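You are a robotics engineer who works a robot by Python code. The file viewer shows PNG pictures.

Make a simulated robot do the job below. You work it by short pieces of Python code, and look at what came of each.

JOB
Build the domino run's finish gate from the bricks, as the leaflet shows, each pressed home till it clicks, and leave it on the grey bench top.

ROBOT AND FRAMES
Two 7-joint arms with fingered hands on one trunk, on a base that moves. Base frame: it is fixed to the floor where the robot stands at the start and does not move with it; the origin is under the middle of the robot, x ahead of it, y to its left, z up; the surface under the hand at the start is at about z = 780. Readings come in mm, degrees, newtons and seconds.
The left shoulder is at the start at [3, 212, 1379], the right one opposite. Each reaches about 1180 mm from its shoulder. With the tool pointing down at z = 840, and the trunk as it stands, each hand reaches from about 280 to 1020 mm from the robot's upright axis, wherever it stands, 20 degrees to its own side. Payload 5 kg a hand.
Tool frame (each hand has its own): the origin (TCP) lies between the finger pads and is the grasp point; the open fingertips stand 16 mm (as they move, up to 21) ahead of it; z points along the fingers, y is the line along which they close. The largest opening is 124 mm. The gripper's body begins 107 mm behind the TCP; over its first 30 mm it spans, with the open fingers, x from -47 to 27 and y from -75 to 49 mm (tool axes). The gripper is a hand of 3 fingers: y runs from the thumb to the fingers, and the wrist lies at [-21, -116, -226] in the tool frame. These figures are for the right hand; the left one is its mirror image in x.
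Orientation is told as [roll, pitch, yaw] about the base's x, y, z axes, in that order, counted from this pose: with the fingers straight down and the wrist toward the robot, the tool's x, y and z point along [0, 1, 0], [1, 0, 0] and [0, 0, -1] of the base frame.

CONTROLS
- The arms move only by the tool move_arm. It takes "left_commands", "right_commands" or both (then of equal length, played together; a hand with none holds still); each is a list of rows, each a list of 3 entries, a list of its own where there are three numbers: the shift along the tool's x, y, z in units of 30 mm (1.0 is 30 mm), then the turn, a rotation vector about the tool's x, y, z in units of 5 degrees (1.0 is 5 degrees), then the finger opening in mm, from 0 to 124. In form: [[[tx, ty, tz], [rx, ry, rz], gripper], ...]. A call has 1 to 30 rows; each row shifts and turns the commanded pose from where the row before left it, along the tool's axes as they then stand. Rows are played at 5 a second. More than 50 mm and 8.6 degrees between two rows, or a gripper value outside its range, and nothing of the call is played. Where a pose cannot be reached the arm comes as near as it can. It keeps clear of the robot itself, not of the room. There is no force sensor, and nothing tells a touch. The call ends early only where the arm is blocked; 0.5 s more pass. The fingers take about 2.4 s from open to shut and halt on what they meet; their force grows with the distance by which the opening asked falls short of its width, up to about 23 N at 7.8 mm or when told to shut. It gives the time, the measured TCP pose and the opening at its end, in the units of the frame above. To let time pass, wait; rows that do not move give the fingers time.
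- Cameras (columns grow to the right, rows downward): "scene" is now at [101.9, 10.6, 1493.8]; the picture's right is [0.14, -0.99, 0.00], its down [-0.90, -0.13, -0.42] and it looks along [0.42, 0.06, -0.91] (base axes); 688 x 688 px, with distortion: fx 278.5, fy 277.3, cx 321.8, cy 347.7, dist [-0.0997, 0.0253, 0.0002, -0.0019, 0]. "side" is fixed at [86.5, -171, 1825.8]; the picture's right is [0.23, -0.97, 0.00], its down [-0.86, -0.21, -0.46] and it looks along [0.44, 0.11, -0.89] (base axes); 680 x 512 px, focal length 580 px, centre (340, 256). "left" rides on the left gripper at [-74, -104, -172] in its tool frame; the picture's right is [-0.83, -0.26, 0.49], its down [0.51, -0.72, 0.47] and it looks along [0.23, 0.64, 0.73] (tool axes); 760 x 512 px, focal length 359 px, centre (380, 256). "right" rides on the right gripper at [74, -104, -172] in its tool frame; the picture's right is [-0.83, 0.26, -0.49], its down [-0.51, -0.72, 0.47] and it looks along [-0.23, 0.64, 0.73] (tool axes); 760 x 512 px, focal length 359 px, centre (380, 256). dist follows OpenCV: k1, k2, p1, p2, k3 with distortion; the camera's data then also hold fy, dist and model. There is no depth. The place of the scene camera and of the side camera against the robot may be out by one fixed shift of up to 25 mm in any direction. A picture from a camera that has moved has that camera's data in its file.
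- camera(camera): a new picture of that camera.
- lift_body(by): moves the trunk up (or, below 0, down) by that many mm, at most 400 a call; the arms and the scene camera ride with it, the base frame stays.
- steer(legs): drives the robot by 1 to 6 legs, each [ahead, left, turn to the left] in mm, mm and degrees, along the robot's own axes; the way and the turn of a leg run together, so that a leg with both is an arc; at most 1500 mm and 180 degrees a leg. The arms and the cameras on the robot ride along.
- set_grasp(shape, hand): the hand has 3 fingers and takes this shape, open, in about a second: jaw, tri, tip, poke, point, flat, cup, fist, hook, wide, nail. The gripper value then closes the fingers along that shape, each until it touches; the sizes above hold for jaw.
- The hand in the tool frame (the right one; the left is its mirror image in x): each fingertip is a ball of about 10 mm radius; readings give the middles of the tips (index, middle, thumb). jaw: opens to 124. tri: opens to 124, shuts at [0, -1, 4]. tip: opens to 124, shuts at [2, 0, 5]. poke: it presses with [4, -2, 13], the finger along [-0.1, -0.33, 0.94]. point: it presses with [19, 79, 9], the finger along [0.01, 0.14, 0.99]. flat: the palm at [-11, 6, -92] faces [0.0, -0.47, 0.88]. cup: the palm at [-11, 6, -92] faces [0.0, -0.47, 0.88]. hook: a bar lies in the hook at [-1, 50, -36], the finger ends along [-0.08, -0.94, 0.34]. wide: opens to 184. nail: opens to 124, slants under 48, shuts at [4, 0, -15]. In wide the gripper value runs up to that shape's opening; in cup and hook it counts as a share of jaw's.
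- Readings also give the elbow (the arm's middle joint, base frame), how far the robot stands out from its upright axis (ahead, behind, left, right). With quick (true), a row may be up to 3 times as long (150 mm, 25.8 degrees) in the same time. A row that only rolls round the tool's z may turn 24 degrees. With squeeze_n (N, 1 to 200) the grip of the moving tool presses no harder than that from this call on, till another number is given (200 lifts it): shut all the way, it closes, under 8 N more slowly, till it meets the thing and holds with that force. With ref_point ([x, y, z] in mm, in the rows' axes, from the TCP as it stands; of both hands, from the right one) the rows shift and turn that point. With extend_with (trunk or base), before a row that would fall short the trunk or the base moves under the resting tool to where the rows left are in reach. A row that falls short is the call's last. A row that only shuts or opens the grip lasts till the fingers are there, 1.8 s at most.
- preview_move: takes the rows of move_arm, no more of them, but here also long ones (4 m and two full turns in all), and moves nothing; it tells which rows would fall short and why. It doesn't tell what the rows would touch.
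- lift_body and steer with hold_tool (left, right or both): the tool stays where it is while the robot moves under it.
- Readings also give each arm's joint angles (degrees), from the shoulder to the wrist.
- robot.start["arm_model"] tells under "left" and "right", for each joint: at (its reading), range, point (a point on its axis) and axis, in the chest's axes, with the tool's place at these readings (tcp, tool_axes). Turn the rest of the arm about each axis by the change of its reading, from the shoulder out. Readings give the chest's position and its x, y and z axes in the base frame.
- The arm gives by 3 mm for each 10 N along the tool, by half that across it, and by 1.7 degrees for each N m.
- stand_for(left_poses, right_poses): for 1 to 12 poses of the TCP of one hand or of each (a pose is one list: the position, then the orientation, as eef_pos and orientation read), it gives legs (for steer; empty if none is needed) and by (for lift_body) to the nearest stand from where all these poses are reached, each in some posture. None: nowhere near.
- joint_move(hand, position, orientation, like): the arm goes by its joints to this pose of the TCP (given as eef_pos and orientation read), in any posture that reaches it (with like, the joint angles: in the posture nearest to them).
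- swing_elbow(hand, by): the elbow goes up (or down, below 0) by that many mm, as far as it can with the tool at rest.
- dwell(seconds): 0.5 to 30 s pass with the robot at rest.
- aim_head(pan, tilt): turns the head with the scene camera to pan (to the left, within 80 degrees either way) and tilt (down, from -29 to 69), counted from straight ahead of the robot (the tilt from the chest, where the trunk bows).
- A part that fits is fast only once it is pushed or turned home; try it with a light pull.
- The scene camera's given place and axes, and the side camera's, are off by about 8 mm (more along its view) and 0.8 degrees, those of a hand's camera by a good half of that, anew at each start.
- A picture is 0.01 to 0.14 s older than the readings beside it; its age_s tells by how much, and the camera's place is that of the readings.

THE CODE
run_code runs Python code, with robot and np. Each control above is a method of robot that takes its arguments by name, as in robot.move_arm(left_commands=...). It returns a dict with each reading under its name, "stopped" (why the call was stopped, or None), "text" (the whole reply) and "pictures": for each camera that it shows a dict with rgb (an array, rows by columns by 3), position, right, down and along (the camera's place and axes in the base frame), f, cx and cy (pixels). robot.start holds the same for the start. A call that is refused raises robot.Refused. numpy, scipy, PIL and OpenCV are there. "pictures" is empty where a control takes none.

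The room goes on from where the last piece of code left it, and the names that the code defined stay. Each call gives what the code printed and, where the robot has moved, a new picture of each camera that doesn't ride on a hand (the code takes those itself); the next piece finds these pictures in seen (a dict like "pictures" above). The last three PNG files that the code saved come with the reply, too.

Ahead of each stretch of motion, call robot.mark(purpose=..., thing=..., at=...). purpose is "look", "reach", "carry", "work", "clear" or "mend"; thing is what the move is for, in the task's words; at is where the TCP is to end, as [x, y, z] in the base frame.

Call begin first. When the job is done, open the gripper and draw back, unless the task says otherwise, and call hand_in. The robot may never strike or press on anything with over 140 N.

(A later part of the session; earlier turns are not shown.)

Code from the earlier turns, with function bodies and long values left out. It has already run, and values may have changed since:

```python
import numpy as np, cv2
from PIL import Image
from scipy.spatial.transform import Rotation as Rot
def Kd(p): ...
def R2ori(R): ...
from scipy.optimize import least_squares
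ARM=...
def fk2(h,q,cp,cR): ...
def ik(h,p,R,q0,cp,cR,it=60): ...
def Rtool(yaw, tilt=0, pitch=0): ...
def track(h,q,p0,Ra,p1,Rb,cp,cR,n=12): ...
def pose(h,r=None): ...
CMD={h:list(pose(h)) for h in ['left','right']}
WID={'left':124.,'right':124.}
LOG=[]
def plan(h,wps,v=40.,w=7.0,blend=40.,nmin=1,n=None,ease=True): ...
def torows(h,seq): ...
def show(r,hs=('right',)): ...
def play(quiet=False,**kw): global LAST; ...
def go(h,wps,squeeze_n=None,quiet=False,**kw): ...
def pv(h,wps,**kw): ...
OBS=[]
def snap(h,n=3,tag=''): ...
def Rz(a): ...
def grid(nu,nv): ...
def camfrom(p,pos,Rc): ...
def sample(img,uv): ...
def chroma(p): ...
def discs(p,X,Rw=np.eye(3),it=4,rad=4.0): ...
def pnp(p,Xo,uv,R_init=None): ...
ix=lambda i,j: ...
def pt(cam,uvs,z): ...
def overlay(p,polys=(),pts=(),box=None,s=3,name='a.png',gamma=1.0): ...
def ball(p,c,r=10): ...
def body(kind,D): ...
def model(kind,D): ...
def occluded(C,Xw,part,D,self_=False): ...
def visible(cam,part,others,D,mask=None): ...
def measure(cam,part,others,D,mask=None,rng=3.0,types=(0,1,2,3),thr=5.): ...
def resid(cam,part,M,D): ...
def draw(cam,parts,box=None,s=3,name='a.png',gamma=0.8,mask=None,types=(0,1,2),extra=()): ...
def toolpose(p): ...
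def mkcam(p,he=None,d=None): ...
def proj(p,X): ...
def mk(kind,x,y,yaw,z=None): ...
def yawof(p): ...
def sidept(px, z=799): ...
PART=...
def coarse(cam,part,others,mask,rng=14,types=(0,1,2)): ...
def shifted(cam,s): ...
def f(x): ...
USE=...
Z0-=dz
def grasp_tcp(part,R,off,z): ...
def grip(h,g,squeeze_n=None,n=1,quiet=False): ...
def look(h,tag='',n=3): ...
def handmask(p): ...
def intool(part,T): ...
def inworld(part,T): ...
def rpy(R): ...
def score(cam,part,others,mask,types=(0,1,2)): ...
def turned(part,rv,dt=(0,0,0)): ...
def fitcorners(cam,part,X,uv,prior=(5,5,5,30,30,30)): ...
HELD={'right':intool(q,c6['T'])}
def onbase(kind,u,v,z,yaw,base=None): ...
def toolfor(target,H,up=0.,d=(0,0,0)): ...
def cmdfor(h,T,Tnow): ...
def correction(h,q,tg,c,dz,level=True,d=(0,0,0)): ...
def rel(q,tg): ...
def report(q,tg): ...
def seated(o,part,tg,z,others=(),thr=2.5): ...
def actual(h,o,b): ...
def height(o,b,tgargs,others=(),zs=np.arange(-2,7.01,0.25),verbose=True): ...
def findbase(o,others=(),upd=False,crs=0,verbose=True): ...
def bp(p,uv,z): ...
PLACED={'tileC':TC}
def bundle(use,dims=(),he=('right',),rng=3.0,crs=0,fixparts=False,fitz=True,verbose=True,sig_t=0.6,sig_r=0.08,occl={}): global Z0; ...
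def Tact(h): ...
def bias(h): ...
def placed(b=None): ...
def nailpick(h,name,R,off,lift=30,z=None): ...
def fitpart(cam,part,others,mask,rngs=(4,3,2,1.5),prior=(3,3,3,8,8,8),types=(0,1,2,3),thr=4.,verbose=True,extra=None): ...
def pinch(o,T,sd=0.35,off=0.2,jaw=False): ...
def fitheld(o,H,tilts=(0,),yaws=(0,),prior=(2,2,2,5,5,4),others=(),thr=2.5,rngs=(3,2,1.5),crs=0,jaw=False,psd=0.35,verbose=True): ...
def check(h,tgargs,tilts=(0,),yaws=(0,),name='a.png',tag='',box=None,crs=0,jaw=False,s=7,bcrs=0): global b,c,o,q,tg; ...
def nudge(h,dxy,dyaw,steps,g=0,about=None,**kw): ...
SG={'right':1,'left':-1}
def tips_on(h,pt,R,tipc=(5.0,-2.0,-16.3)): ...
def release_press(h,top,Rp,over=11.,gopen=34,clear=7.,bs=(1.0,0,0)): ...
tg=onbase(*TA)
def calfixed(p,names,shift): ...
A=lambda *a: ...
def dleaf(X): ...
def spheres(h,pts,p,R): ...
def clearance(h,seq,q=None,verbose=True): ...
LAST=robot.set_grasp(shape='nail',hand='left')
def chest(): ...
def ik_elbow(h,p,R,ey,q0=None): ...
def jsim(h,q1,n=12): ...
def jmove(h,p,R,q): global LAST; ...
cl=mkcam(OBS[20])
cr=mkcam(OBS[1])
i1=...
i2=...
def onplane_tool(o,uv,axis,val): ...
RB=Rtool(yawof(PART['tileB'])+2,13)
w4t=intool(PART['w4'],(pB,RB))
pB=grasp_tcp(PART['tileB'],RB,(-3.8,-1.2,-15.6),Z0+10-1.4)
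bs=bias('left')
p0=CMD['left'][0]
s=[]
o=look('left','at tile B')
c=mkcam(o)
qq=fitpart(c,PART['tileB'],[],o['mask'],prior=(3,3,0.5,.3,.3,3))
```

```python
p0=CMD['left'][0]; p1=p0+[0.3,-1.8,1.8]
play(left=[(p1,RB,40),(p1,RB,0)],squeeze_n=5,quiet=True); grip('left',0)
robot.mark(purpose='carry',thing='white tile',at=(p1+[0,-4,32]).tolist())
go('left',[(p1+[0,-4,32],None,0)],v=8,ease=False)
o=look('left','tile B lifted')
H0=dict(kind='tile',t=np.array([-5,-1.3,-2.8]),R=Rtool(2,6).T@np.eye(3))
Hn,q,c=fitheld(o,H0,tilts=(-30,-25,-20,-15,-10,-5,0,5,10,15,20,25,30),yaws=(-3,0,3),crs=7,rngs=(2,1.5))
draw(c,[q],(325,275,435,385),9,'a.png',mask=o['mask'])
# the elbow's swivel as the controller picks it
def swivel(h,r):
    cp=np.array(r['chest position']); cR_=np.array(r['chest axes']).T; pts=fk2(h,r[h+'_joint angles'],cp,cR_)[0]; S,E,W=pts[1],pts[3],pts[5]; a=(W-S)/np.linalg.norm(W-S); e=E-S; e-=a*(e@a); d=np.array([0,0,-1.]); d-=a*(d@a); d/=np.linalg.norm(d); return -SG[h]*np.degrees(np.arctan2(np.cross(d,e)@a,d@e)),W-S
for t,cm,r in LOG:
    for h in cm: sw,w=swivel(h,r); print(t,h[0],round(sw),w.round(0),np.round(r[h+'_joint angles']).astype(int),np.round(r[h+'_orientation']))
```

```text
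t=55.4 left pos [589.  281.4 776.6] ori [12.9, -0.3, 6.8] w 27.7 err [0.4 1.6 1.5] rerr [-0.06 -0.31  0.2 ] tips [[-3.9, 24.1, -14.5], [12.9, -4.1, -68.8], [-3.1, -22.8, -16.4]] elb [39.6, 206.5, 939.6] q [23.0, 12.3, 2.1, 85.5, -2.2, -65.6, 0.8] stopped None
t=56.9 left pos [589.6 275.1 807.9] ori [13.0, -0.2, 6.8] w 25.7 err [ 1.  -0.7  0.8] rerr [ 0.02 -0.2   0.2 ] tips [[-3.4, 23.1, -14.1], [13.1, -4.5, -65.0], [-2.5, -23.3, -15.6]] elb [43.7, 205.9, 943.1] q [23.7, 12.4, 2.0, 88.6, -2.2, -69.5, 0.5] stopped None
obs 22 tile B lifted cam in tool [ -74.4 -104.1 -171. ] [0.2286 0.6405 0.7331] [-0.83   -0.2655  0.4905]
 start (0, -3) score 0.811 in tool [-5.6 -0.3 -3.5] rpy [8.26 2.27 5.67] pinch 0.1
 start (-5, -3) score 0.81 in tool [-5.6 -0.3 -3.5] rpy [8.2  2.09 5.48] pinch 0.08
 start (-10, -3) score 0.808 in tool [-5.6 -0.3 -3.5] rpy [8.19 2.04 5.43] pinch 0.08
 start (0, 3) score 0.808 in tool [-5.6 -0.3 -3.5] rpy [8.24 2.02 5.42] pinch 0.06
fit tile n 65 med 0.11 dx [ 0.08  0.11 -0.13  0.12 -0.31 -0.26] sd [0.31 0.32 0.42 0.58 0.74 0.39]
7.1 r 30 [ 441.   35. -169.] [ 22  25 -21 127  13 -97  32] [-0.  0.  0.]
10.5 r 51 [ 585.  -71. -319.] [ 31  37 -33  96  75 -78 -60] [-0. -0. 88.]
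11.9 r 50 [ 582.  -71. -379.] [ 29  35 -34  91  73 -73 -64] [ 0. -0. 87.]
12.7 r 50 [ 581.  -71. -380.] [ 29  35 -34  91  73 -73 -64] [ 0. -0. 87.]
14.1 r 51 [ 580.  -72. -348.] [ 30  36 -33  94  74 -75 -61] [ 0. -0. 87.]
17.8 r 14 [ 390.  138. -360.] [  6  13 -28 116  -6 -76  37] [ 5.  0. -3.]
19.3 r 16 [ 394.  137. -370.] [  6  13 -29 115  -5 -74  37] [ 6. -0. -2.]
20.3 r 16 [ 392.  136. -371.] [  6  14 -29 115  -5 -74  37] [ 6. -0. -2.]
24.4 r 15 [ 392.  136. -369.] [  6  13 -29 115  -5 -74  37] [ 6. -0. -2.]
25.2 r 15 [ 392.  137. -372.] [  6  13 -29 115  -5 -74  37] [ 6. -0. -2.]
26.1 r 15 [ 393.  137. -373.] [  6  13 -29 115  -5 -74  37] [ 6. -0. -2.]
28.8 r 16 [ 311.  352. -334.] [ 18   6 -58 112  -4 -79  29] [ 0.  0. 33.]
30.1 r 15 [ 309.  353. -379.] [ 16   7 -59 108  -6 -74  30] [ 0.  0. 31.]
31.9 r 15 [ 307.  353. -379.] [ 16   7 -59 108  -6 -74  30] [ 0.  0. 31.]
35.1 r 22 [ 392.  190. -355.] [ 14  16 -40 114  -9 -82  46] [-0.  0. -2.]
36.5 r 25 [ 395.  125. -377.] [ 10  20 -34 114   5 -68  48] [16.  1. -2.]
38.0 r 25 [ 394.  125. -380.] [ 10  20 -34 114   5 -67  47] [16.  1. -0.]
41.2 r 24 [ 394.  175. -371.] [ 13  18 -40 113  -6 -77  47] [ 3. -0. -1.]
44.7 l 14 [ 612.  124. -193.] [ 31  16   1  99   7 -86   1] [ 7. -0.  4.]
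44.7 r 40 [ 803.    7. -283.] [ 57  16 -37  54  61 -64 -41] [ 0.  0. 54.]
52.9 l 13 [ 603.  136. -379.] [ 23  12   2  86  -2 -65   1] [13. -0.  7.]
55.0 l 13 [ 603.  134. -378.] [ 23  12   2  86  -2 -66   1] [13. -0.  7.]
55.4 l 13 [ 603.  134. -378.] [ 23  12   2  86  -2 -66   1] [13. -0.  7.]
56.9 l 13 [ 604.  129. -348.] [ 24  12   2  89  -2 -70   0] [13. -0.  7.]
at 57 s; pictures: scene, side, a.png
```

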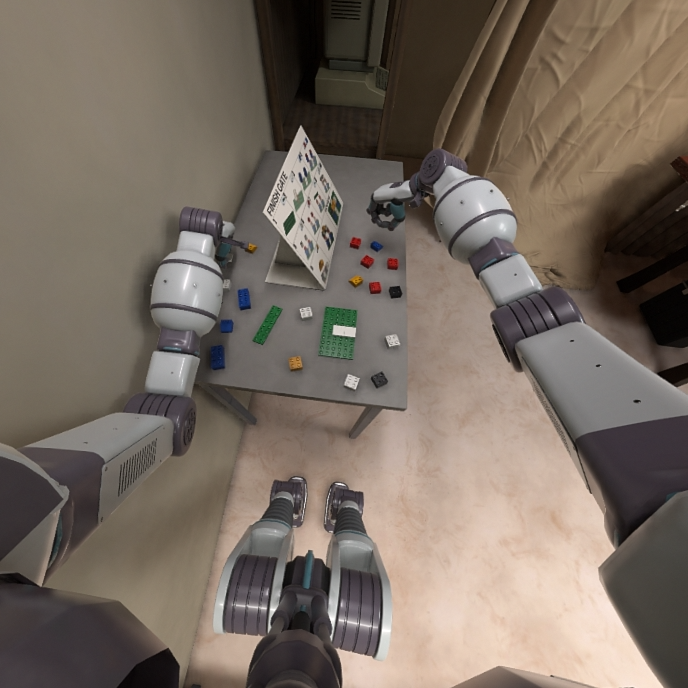

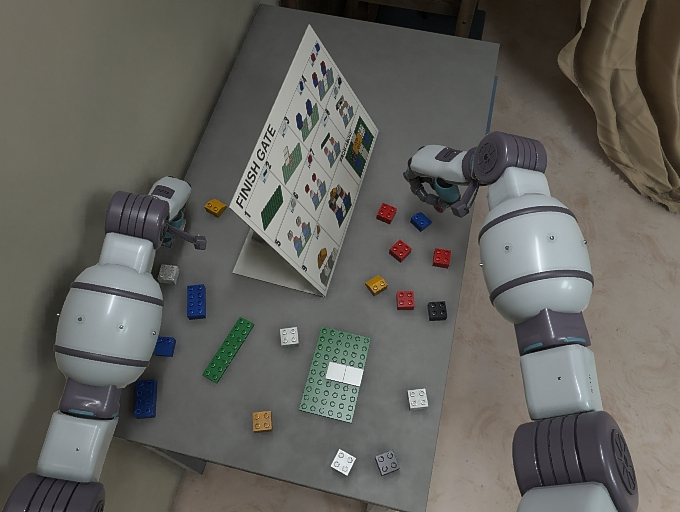

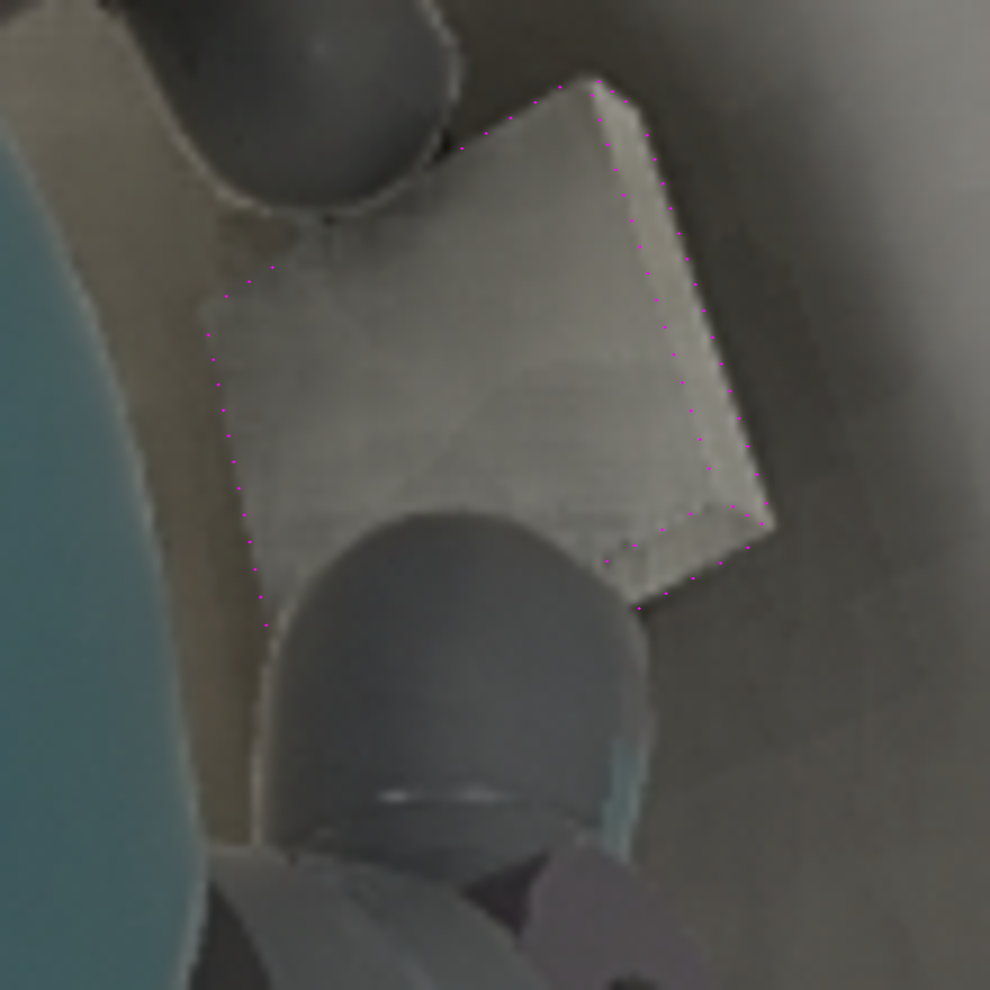

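```python
def swv(h,pts):
    S,E,W=pts[1],pts[3],pts[5]; a=(W-S)/np.linalg.norm(W-S); e=E-S; e=e-a*(e@a); d=np.array([0,0,-1.]); d=d-a*(d@a); d/=np.linalg.norm(d); return -SG[h]*np.degrees(np.arctan2(np.cross(d,e)@a,d@e))
def ik_sw(h,p,R,q,sw):
    cp,cR_=chest(); rg=ARM[h]['rg']
    def f(q):
        pts,ax,t,T=fk2(h,q,cp,cR_); return np.r_[t-p,200*Rot.from_matrix(T@R.T).as_rotvec(),0.5*(swv(h,pts)-sw)]
    s=least_squares(f,np.clip(q,rg[:,0]+3.1,rg[:,1]-3.1),bounds=(rg[:,0]+3,rg[:,1]-3)); return s.x,np.abs(s.fun[:6]).max()<0.5
def clearance(h,seq,q=None,verbose=True,oq=None):
    cp,cR_=chest(); q=np.array(LAST[h+'_joint angles'] if q is None else q,float)
    oh='left' if h=='right' else 'right'; po=fk2(oh,LAST[oh+'_joint angles'] if oq is None else oq,cp,cR_); No,Xo,ro=spheres(oh,po[0],po[2],po[3])
    best={'wall':(1e9,),'leaf':(1e9,),'other':(1e9,)}; ok=True
    for i,(p,R,g) in enumerate(seq):
        q,o_=ik(h,p,R,q,cp,cR_); pts=fk2(h,q,cp,cR_)[0]
        if swv(h,pts)<13.5: q,o_=ik_sw(h,p,R,q,13.5); pts=fk2(h,q,cp,cR_)[0]
        ok&=o_; N,X,r_=spheres(h,pts,p,R)
        dd={'wall':315-X[:,1]-r_,'leaf':dleaf(X)-r_,'other':(np.linalg.norm(X[:,None]-Xo[None],axis=2)-ro[None]).min(1)-r_}
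        for k,d in dd.items():
            if d.min()<best[k][0]: best[k]=(round(float(d.min())),N[d.argmin()],i)
    if verbose: print(h,len(seq),'rows, ik',ok,best,'end q',q.round(0),'elbow',pts[3].round(0),'swivel',round(swv(h,pts)))
    return q
HELD['left']=Hn
TB=('tile',0,32,0,0)
Hl=intool(turned(q,(0,-1,0)),c['T'])
pc,Rc=toolfor(onbase(*TB),Hl,up=12,d=(0,1,0)); pc-=[0.8,0,0.3]; print(pc,R2ori(Rc))
p0=CMD['left'][0]
s=plan('left',[(p0+[-15,-10,40],None,0),((415,190,860),Rtool(3,6),0),(pc+[0,15,38],Rc,0),(pc,Rc,0)],v=36,blend=35)
clearance('left',s); print(robot.preview_move(left_commands=torows('left',s))['text'])
robot.mark(purpose='carry',thing='white tile',at=pc.tolist())
play(left=s)
check('left',TB,tilts=(-10,-5,0,5,10),yaws=(-2,2),crs=4,bcrs=5)
```

```text
[379.89681644 -71.91033388 794.24198785] [ 4.72630958 -0.83739421  1.21802394]
left 16 rows, ik True {'wall': (19, 'fing', 0), 'leaf': (48, 'cam', 1), 'other': (202, 'cam', 14)} end q [  8.  12. -33. 115. -15. -81.  34.] elbow [-87. 179. 907.] swivel 14
every row is in reach
left fingertips at the last pose, as now bent (base frame): [[403.0, -77.0, 808.0], [375.0, -64.0, 860.0], [357.0, -77.0, 809.0]]
t=60.6 left pos [379.2 -71.4 793.2] ori [4.7, -0.7, 1.4] w 25.7 err [-0.7  0.5 -1. ] rerr [-0.03  0.14  0.18] tips [[-3.4, 23.1, -14.1], [13.1, -4.5, -65.3], [-2.5, -23.3, -15.6]] elb [-87.0, 178.4, 908.2] q [7.8, 11.4, -32.8, 114.6, -14.9, -80.8, 34.1] stopped None
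obs 23  cam in tool [ -75.2 -102.3 -170.2] [0.2301 0.6408 0.7324] [-0.8294 -0.2644  0.4919]
 start (-10, -2) score 0.859 in tool [-5.4  0.4 -2.6] rpy [ 3.79 -0.09 -0.07] pinch 0.42
 start (0, 2) score 0.856 in tool [-5.4  0.3 -2.7] rpy [ 3.85 -0.02 -0.13] pinch 0.39
 start (-10, 2) score 0.856 in tool [-5.4  0.3 -2.7] rpy [ 3.77 -0.05 -0.12] pinch 0.39
 start (0, -2) score 0.855 in tool [-5.4  0.3 -2.7] rpy [ 3.84 -0.02 -0.08] pinch 0.38
fit tile n 64 med 0.2 dx [-0.   -0.01  0.03  0.12  0.02 -0.04] sd [0.32 0.23 0.43 0.48 0.49 0.32]
fit base n 1165 med 0.24 dx [ 0.33  0.29 -1.34 -0.15 -0.03 -0.08] sd [0.03 0.02 0.07 0.08 0.05 0.02]
OFFSET (base axes) [-0.55  0.92 10.4 ] turn [ 4.06 -0.06  0.18]
at 61 s; pictures: scene, side, a.png
```

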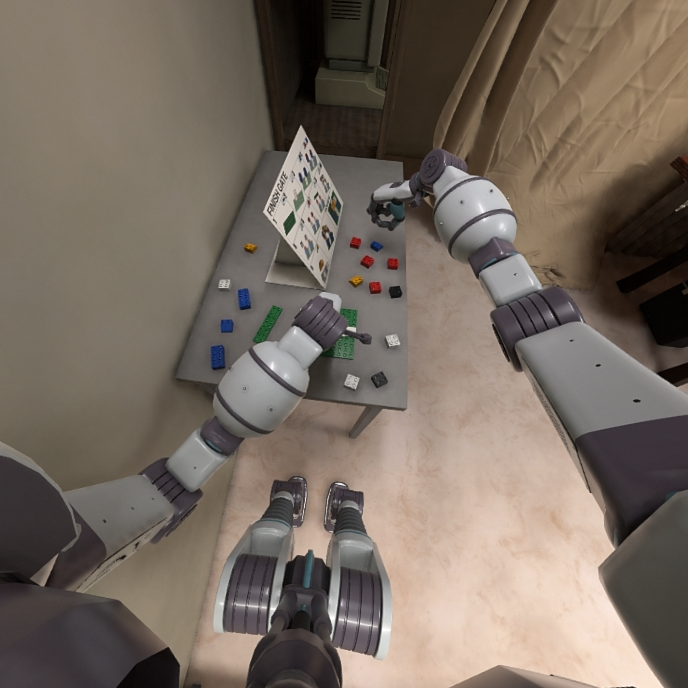

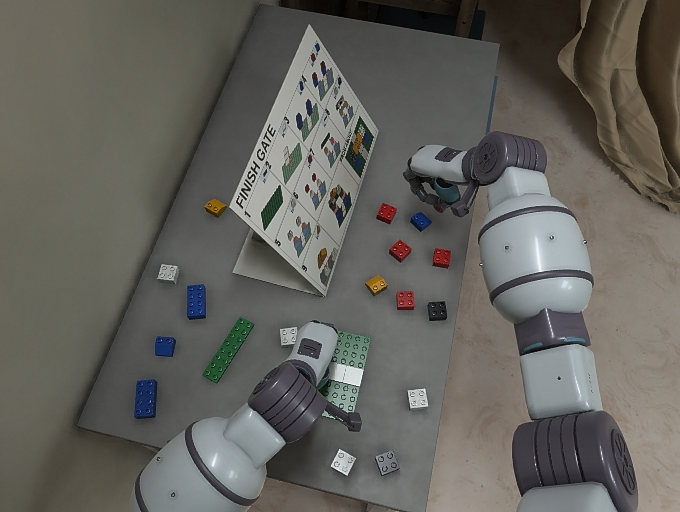

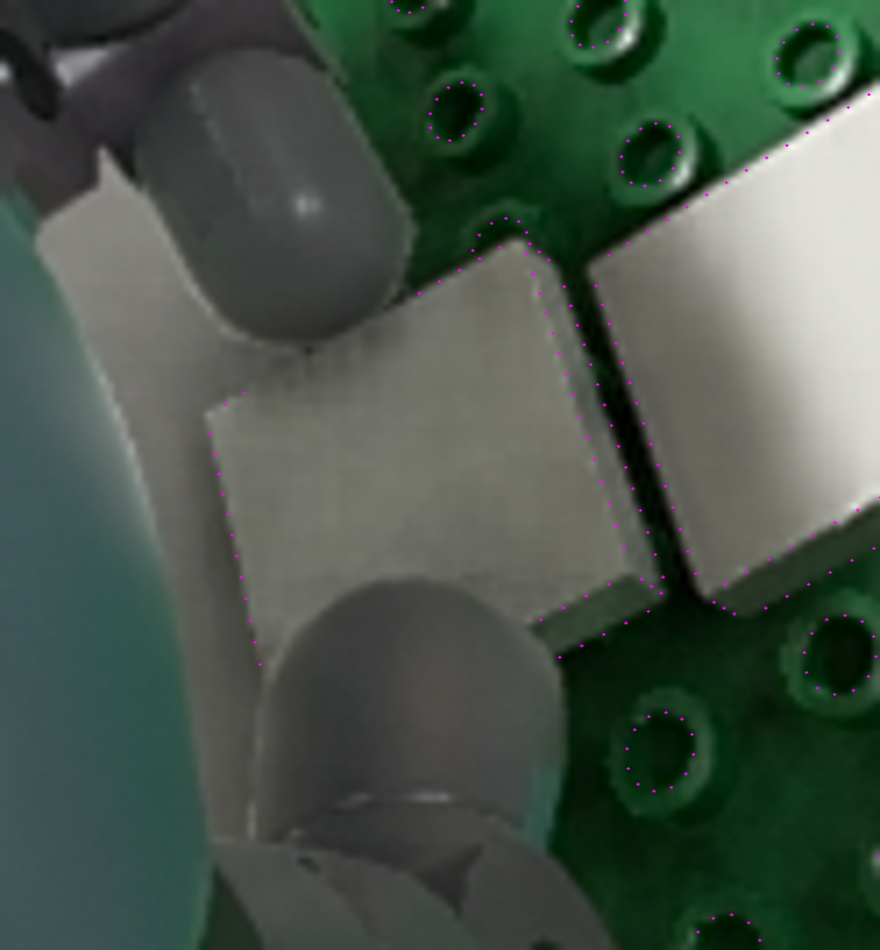

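```python
p1,R1=correction('left',q,tg,c,8.5,d=(-0.5,0.45,0))
robot.mark(purpose='work',thing='white tile: seat it on its studs',at=(p1-[0,0,7]).tolist())
play(left=[(p1-[0,0,d],R1,0) for d in (-0.5,1,3,4.7,6,6.8)])
check('left',TB,tilts=(-3,0,3),crs=3)
```

```text
t=62.4 left pos [378.9 -72.8 787.8] ori [0.6, -0.7, 1.2] w 26.3 err [-1.1 -0.3  2.6] rerr [-0.07  0.    0.11] tips [[-5.2, 23.3, -13.7], [13.1, -4.5, -65.3], [-2.7, -22.2, -16.5]] elb [-94.4, 184.1, 909.4] q [7.0, 12.5, -31.4, 114.9, -11.3, -77.6, 35.5] stopped None
obs 24  cam in tool [ -74.7 -104.1 -169.8] [0.2354 0.6418 0.7298] [-0.8294 -0.2587  0.4951]
 start (-3, 0) score 0.89 in tool [-5.3  0.8 -3.8] rpy [-0.45  0.   -0.51] pinch 0.19
 start (0, 0) score 0.888 in tool [-5.3  0.7 -3.9] rpy [-0.45  0.04 -0.51] pinch 0.17
 start (3, 0) score 0.856 in tool [-6.4  0.6 -5.5] rpy [ 7.41  0.08 -0.2 ] pinch 0.05
fit tile n 62 med 0.18 dx [ 0.03  0.02 -0.04  0.04 -0.01 -0.  ] sd [0.3  0.19 0.42 0.43 0.48 0.27]
fit base n 1164 med 0.21 dx [-0.82 -0.66 -0.66 -0.18 -0.08 -0.02] sd [0.03 0.02 0.07 0.08 0.04 0.02]
OFFSET (base axes) [-0.51  0.86  5.85] turn [-0.23  0.08 -0.19]
at 62 s; pictures: scene, side, a.png
```

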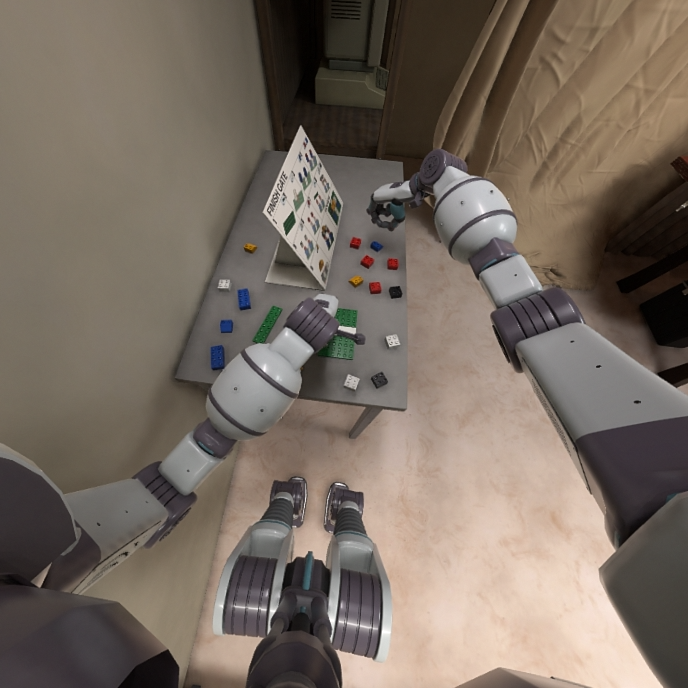

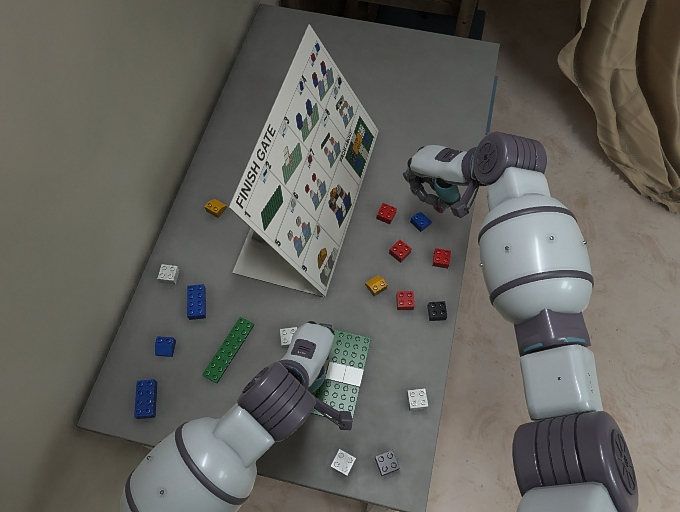

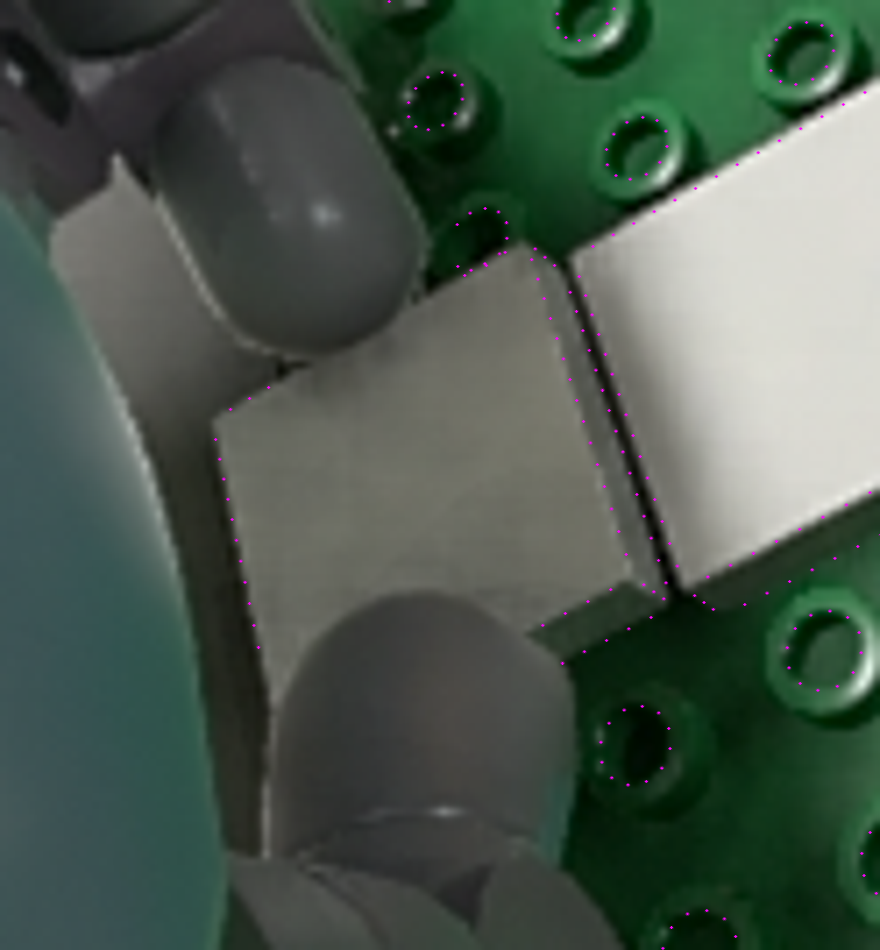

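```python
q2=seated(o,q,tg,4.5); report(q2,tg)
d=(tg['t']-q2['t'])[:2]
nudge('left',d*[0.7,1.1],0.2,(-1.8,-1.5,-0.5,0.3))
check('left',TB,tilts=(-3,0,3),crs=3)
```

```text
fit tile n 62 med 0.11 dx [ 0.09  0.03  0.01  0.37 -0.23 -0.11] sd [0.1  0.05 0.05 0.31 0.34 0.27]
OFFSET (base axes) [0.46 1.49 4.51] turn [ 0.38 -0.23 -0.3 ]
t=63.3 left pos [379.6 -75.5 787.1] ori [0.7, -0.7, 1.3] w 26.5 err [-0.  -1.3  2.2] rerr [0.03 0.01 0.01] tips [[-4.7, 23.2, -15.0], [13.1, -4.5, -65.3], [-2.7, -22.2, -16.5]] elb [-92.9, 186.1, 908.3] q [7.1, 12.3, -31.5, 114.7, -11.4, -77.6, 35.5] stopped None
obs 25  cam in tool [ -72.  -103.9 -171. ] [0.2317 0.642  0.731 ] [-0.8301 -0.2613  0.4925]
 start (0, 0) score 0.776 in tool [-5.5  0.5 -3.8] rpy [ 0.09  0.54 -0.37] pinch 0.15
 start (3, 0) score 0.776 in tool [-5.5  0.5 -3.8] rpy [ 0.11  0.55 -0.37] pinch 0.15
 start (-3, 0) score 0.776 in tool [-5.5  0.5 -3.8] rpy [ 0.06  0.54 -0.37] pinch 0.15
fit tile n 64 med 0.26 dx [-0.02 -0.02  0.04 -0.01  0.03 -0.  ] sd [0.32 0.21 0.45 0.44 0.47 0.28]
fit base n 1139 med 0.23 dx [ 0.94 -0.29 -0.19 -0.12 -0.07 -0.32] sd [0.03 0.02 0.07 0.08 0.05 0.02]
OFFSET (base axes) [-1.14 -0.66  5.21] turn [0.2  0.64 0.26]
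at 63 s; pictures: scene, side, a.png
```

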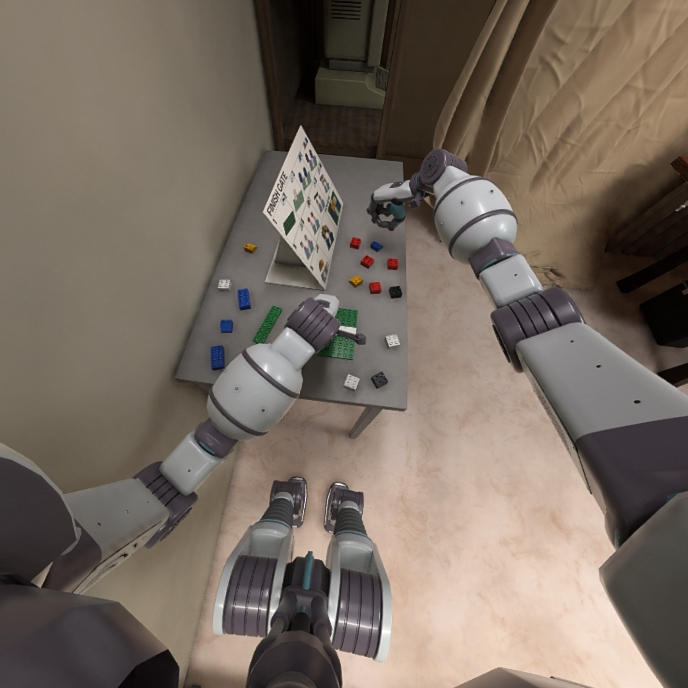

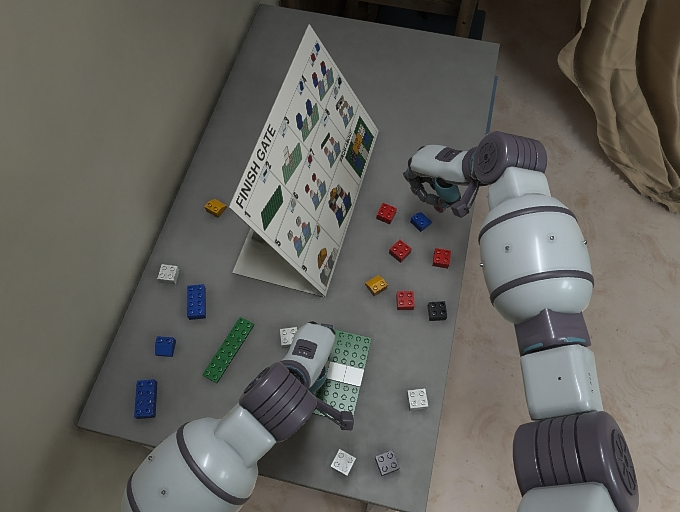

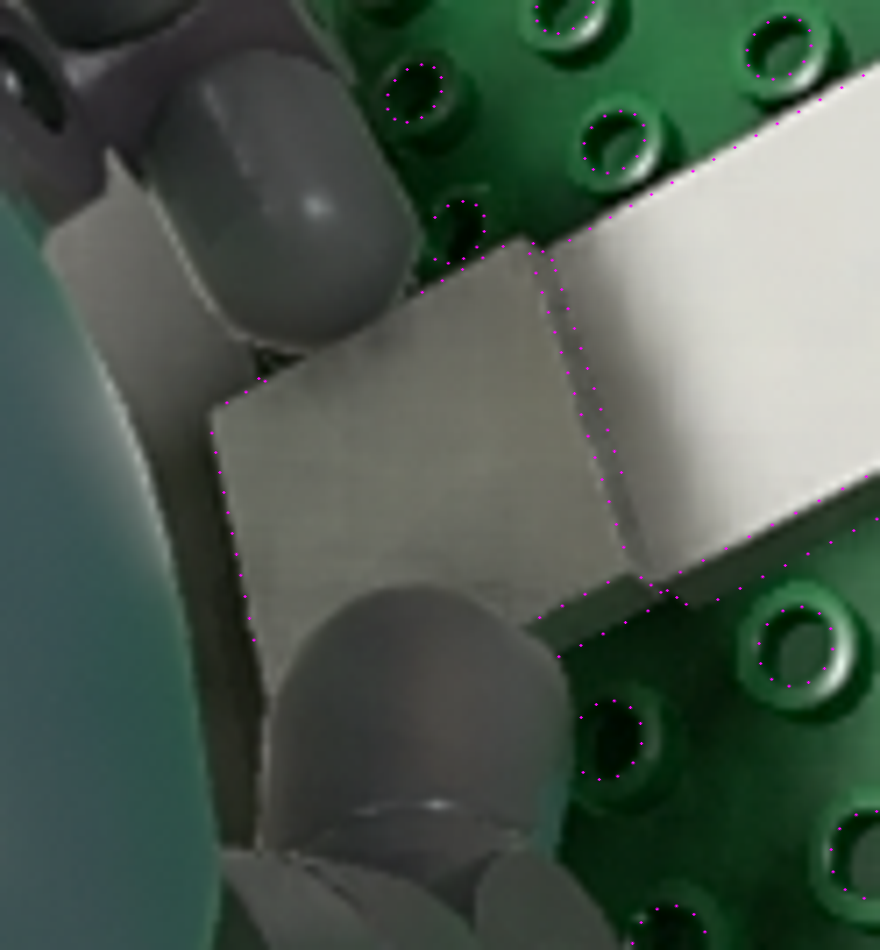

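```python
q2=seated(o,q,tg,3.5); report(q2,tg)
tg=onbase(*TB)
ph=release_press('left',tg['t']+[0,0,6.4],Rtool(1,-1),bs=(0.3,-0.5,0))
o=look('left','pressed B'); b=findbase(o,[tg]+placed(),True); q=height(o,b,TB,placed(b)); print(mkcam(o)['T'][0]-ph)
draw(mkcam(o),[b,onbase(*TB,b)]+placed(b),(320,220,520,420),5,'a.png',mask=o['mask'])
```

```text
fit tile n 64 med 0.19 dx [ 0.14  0.01  0.01  0.59 -0.14  0.03] sd [0.09 0.06 0.05 0.33 0.33 0.28]
OFFSET (base axes) [0.1  0.12 3.51] turn [ 0.59 -0.15  0.29]
t=66.4 left pos [382.3 -74.9 785.5] ori [-1.6, -0.4, 1.1] w 0.0 err [-0.7 -0.7 11.1] rerr [-0.59 -0.41  0.1 ] tips [[-7.1, 5.3, -16.2], [13.3, -5.1, -57.0], [-3.3, -9.7, -17.3]] elb [-94.5, 187.6, 907.8] q [7.0, 12.4, -30.2, 114.3, -8.7, -76.0, 35.1] stopped None
obs 26 pressed B cam in tool [ -72.7 -103.  -171.4] [0.2295 0.6431 0.7306] [-0.8309 -0.2616  0.4912]
fit base n 1142 med 0.24 dx [-0.23 -0.23 -1.05 -0.13 -0.05 -0.02] sd [0.03 0.02 0.06 0.08 0.05 0.02]
height over home -2.0 score 0.43 refined [ 0.04 -0.1  -0.89] [0.85 0.91 0.18]
[-0.11530038 -0.16848038 -0.2413306 ]
at 66 s; pictures: scene, side, a.png
```

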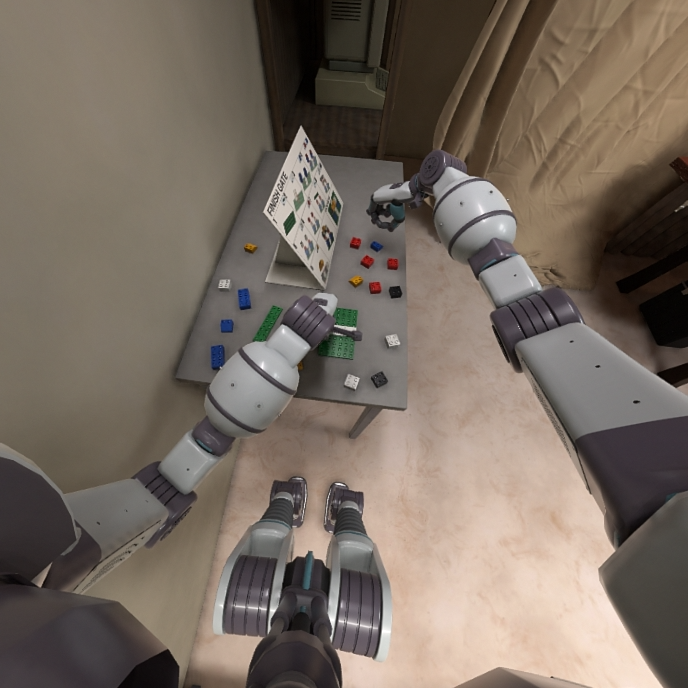

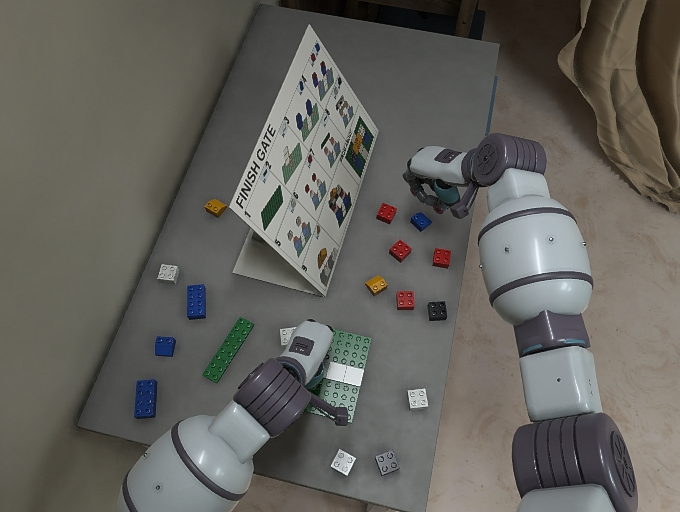

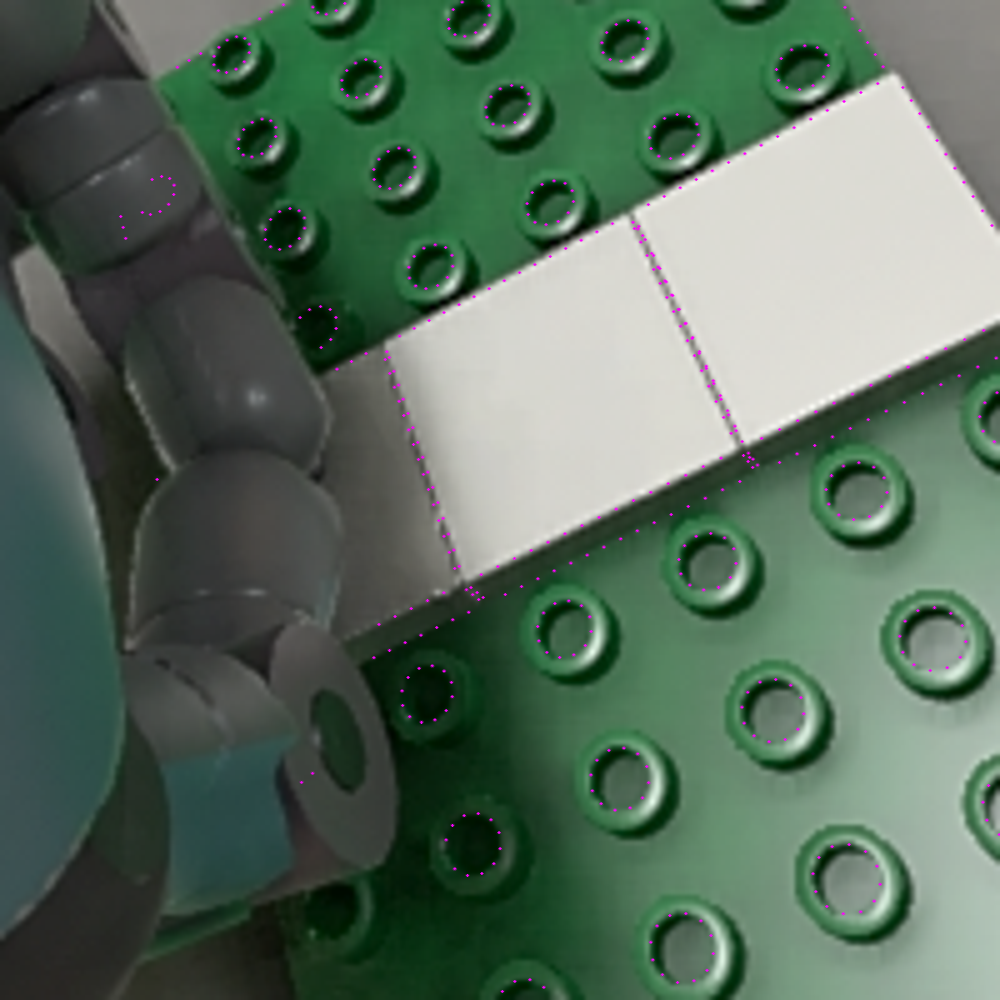

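```python
PLACED['tileB']=TB
POFF={'right':0.2,'left':1.1}
def pinch(o,T,sd=0.35,off=None,jaw=False):
    off=POFF[o['hand']] if off is None else off
    tp=o['tips']; f_=0.5*(tp[0]+tp[1]) if jaw else tp[0]; m=T[0]+T[1]@(0.5*(f_+tp[2])); ax=T[1][:,1]
    def ex(q):
        j=np.argmax(np.abs(ax@q['R'])); n=q['R'][:,j]*np.sign(ax@q['R'][:,j])
        return [((q['t']-m)@n-off)/sd]
    return ex
def planfrom(h,start,wps,**kw):
    keep=CMD[h],WID[h]; CMD[h]=[np.array(start[0]),start[1]]; WID[h]=start[2]
    try: return plan(h,wps,**kw)
    finally: CMD[h],WID[h]=keep
Rg=Rtool(yawof(PART['B1'])); pg=grasp_tcp(PART['B1'],Rg,(-2.5,-0.5,-8),Z0+14.5); p0=CMD['left'][0]
s=plan('left',[(np.r_[p0[:2],835],None,0),(pg+[-8,-35,70],Rg,76),(pg+[0,0,45],Rg,76)],v=36,blend=25)
q_=clearance('left',s)
tg=onbase('b24',48,0,0,-90); s2_=planfrom('left',(pg,Rg,0),[(pg+[-5,-10,50],Rg,0),(tg['t']+[0,10,60],Rtool(-90),0),(tg['t']+[0,0,10],Rtool(-90),0)]); clearance('left',s2_,q_)
robot.mark(purpose='reach',thing='blue 2x4 brick',at=pg.tolist())
play(left=s)
o=look('left','hover B1'); c=mkcam(o)
qq=fitpart(c,PART['B1'],[],o['mask'],prior=(3,3,0.7,.2,.2,3)); print(qq['t'].round(1),yawof(qq))
draw(c,[qq,PART['w4']],(300,200,560,480),3.5,'a.png',mask=o['mask'])
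```

```text
left 11 rows, ik True {'wall': (-35, 'elbow', 10), 'leaf': (39, 'fing', 4), 'other': (205, 'cam', 1)} end q [  9.  22.  -9. 113.   2. -80.  35.] elbow [-76. 278. 935.] swivel 28
left 20 rows, ik True {'wall': (-97, 'elbow', 10), 'leaf': (14, 'fing', 8), 'other': (183, 'hand', 17)} end q [ 34.  24. -43.  93.  64. -73. -52.] elbow [101. 275. 994.] swivel 43
STOPPED stopped in row 10 (left hand): the arm was blocked; the commanded pose is now the measured one time_s: 69.6
left_eef_pos: [439.9, 115.4, 855.6]
left_orientation: [-1.1, 0.5, 17.4]
left_width: 71.7
left_shape: nail
left_fingertips: [[-0.5, 47.2, 5.3], [13.3, -5.1, -57.0], [-1.8, -48.1, 3.8]]
left_joint angles: [9.1, 15.4, -10.2, 117.7, -2.0, -84.8, 32.0]
left_elbow: [-72.9, 223.6, 918.5]
right_eef_pos: [728.0, -212.2, 870.2]
right_orientation: [0.0, 0.1, 54.0]
right_width: 0.0
right_shape: nail
right_fingertips: [[7.8, 4.5, -16.2], [-11.8, -3.7, -70.6], [2.3, -9.7, -16.9]]
right_joint angles: [57.0, 16.1, -37.3, 54.6, 60.5, -63.6, -40.8]
right_elbow: [251.4, -434.9, 1102.6]
left joints allow a turn about the tool's z of: [250.0, -100.0]
trunk travel left (down, up): [-563.0, 0.0]
robot x, y, heading: [-130.8, -106.6, -0.0]
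stands out: [911.0, 260.0, 408.0, 417.0]
chest position: [-144.3, -112.5, 1380.5]
chest axes: [[0.9928, -0.0008, -0.1196], [0.001, 1.0, 0.0016], [0.1196, -0.0017, 0.9928]]
head pan, tilt: [8.0, 65.0]
stopped in row 10 (left hand): the arm was blocked; the commanded pose is now the measured one
t=69.6 left pos [439.9 115.4 855.6] ori [-1.1, 0.5, 17.4] w 71.7 err [-11.3 -67.8  25.1] rerr [-1.2   0.13 -2.15] tips [[-0.5, 47.2, 5.3], [13.3, -5.1, -57.0], [-1.8, -48.1, 3.8]] elb [-72.9, 223.6, 918.5] q [9.1, 15.4, -10.2, 117.7, -2.0, -84.8, 32.0] stopped stopped in row 10 (left hand): the arm was blocked; the commanded pose is now the measured one
Traceback (most recent call last):
  File "code45", line 20, in <module>
    play(left=s)
    ~~~~^^^^^^^^
  File "code8", line 58, in play
    if r['stopped']: print('STOPPED',r['stopped'],r['text']); show(r,list(seqs)); raise RuntimeError('stopped')
                                                                                  ^^^^^^^^^^^^^^^^^^^^^^^^^^^^^
RuntimeError: stopped
at 70 s; pictures: scene, side
```

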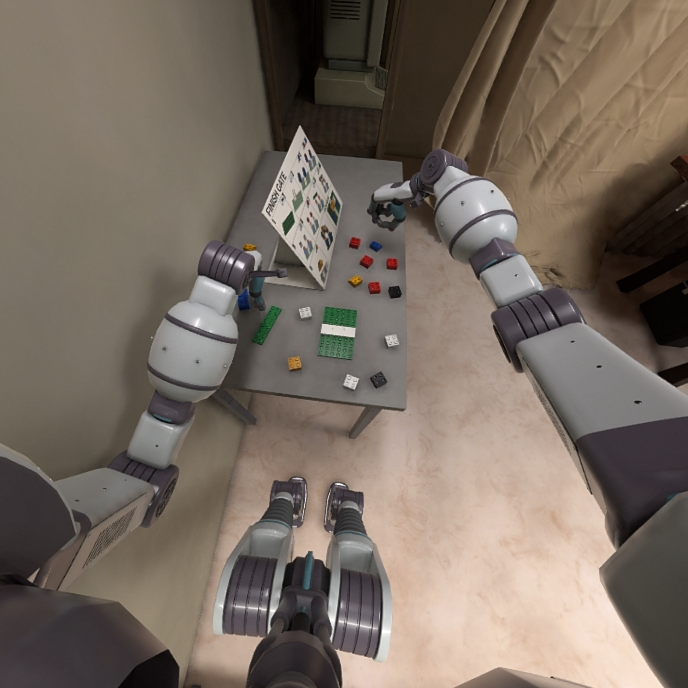

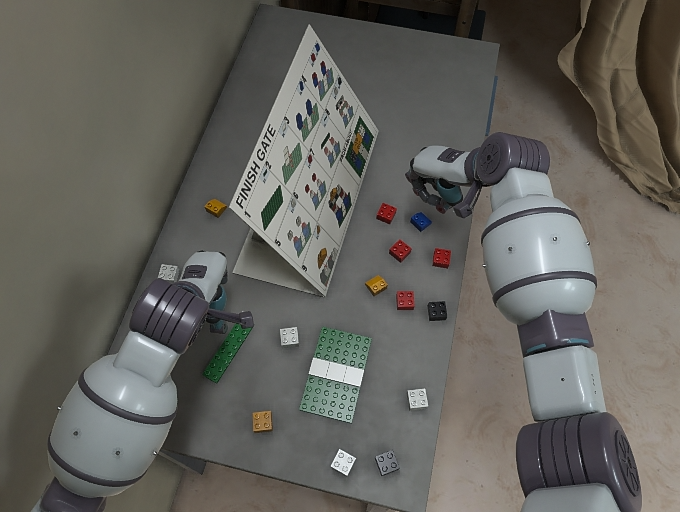

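```python
CMD['left']=list(pose('left')); WID['left']=76.
def clearance(h,seq,q=None,verbose=True,oq=None,gate=None):
    cp,cR_=chest(); q=np.array(LAST[h+'_joint angles'] if q is None else q,float)
    oh='left' if h=='right' else 'right'; po=fk2(oh,LAST[oh+'_joint angles'] if oq is None else oq,cp,cR_); No,Xo,ro=spheres(oh,po[0],po[2],po[3])
    best={'wall':(1e9,),'leaf':(1e9,),'other':(1e9,)}; ok=True
    for i,(p,R,g) in enumerate(seq):
        q,o_=ik(h,p,R,q,cp,cR_); pts=fk2(h,q,cp,cR_)[0]
        if swv(h,pts)<13.5: q,o_=ik_sw(h,p,R,q,13.5); pts=fk2(h,q,cp,cR_)[0]
        ok&=o_; N,X,r_=spheres(h,pts,p,R)
        dd={'wall':315-X[:,1]-r_,'leaf':dleaf(X)-r_,'other':(np.linalg.norm(X[:,None]-Xo[None],axis=2)-ro[None]).min(1)-r_}
        for k,d in dd.items():
            if d.min()<best[k][0]: best[k]=(round(float(d.min())),N[d.argmin()],i)
    if verbose: print(h,len(seq),'rows, ik',ok,best,'end q',q.round(0),'elbow',pts[3].round(0),'swivel',round(swv(h,pts)))
    if gate is not None and (not ok or min(b_[0] for b_ in best.values())<gate): raise RuntimeError('path check failed, nothing moved')
    return q
def travel(h,s,gate=15,**kw):
    clearance(h,s,gate=gate)
    t=robot.preview_move(**{h+'_commands':torows(h,s[:30])})['text']
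    if 'every row is in reach' not in t: print(t); raise RuntimeError('preview failed, nothing moved')
    return play(**{h:s},**kw)
pk=np.array([800,195,1130.]); Rk=Rtool(0)
qk,ok=ik_sw('left',pk,Rk,ik('left',pk,Rk,LAST['left_joint angles'],*chest())[0],5); print(qk.round(0),ok); jsim('left',qk,9)
# the right arm's later paths, with the left parked there
def trial(start_q,start,wps):
    return clearance('right',planfrom('right',start,wps),start_q,oq=qk)
st_=(CMD['right'][0],CMD['right'][1],0); qr=None
for nm,wps in [('B1',[((400,-110,880),Rtool(40),0),((400,100,870),Rtool(20),0),((452,181,790),Rtool(19.5),0)]),('B1 place',[((420,130,860),Rtool(25),0),((400,-80,860),Rtool(75),0),((429,-111,795),Rtool(90),0)]),
 ('B2',[((400,-90,860),Rtool(90),0),((256,205,850),Rtool(108),0),((256,205,790),Rtool(108),0)]),('B2 place',[((256,205,850),Rtool(108),0),((333,-111,850),Rtool(0),0)]),('w4',[((420,170,870),Rtool(6,15),0),((494,254,790),Rtool(6,20),0)]),('y1',[((440,170,870),Rtool(40,-15),0),((540,210,850),Rtool(72,-40),0),((663,215,790),Rtool(72,-45),0)])]:
    print(nm,end=': '); qr=trial(qr,st_,wps); st_=(np.array(wps[-1][0],float),wps[-1][1],0)
```

```text
[ 64.  10.   0.  64.   9. -85.  -4.] True
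[441. 114. 855.] elb [-71. 221. 917.] wall 22 elbow leaf 63 hand other 311
[498. 133. 869.] elb [-16. 216. 926.] wall 27 elbow leaf 35 hand other 289
[553. 150. 890.] elb [ 38. 210. 941.] wall 33 elbow leaf 12 hand other 278
[605. 165. 917.] elb [ 90. 205. 962.] wall 38 elbow leaf 26 hand other 279
[653. 178. 950.] elb [139. 200. 990.] wall 43 elbow leaf 51 hand other 291
[697. 187. 988.] elb [ 184.  194. 1024.] wall 49 elbow leaf 60 thumb other 313
[ 736.  194. 1032.] elb [ 225.  189. 1062.] wall 54 elbow leaf 80 thumb other 341
[ 771.  196. 1079.] elb [ 261.  184. 1106.] wall 55 fore leaf 99 tip other 358
[ 800.  195. 1130.] elb [ 292.  178. 1153.] wall 51 wrist leaf 131 tip other 357
B1: right 19 rows, ik True {'wall': (73, 'cam', 18), 'leaf': (51, 'fing', 12), 'other': (21, 'wrist', 15)} end q [ 32.  -7. -54.  81.  -6. -72.  37.] elbow [  93. -234.  960.] swivel 18
B1 place: right 14 rows, ik True {'wall': (86, 'cam', 0), 'leaf': (57, 'fing', 6), 'other': (20, 'wrist', 1)} end q [ 39.  29. -52.  93.  69. -67. -49.] elbow [ 127. -529. 1024.] swivel 52
B2: right 14 rows, ik True {'wall': (34, 'fing', 13), 'leaf': (78, 'fing', 0), 'other': (6, 'wrist', 10)} end q [ 40.   2. -70.  89.  55. -69. -40.] elbow [ 150. -310.  985.] swivel 38
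B2 place: right 19 rows, ik True {'wall': (34, 'fing', 0), 'leaf': (135, 'fing', 14), 'other': (1, 'wrist', 1)} end q [ 12.  18. -42. 124.  -9. -90.  44.] elbow [ -55. -445.  919.] swivel 21
w4: right 13 rows, ik True {'wall': (37, 'cam', 12), 'leaf': (61, 'fing', 5), 'other': (-2, 'cam', 7)} end q [ 33. -13. -49.  70.  -4. -58.  55.] elbow [ 102. -192.  976.] swivel 13
y1: right 18 rows, ik True {'wall': (13, 'fing', 17), 'leaf': (38, 'fore', 17), 'other': (-28, 'wrist', 7)} end q [ 57. -12. -77.  44.   2. -33.  -2.] elbow [ 236. -191. 1091.] swivel 55
at 70 s; pictures: none, as the robot has not moved
```

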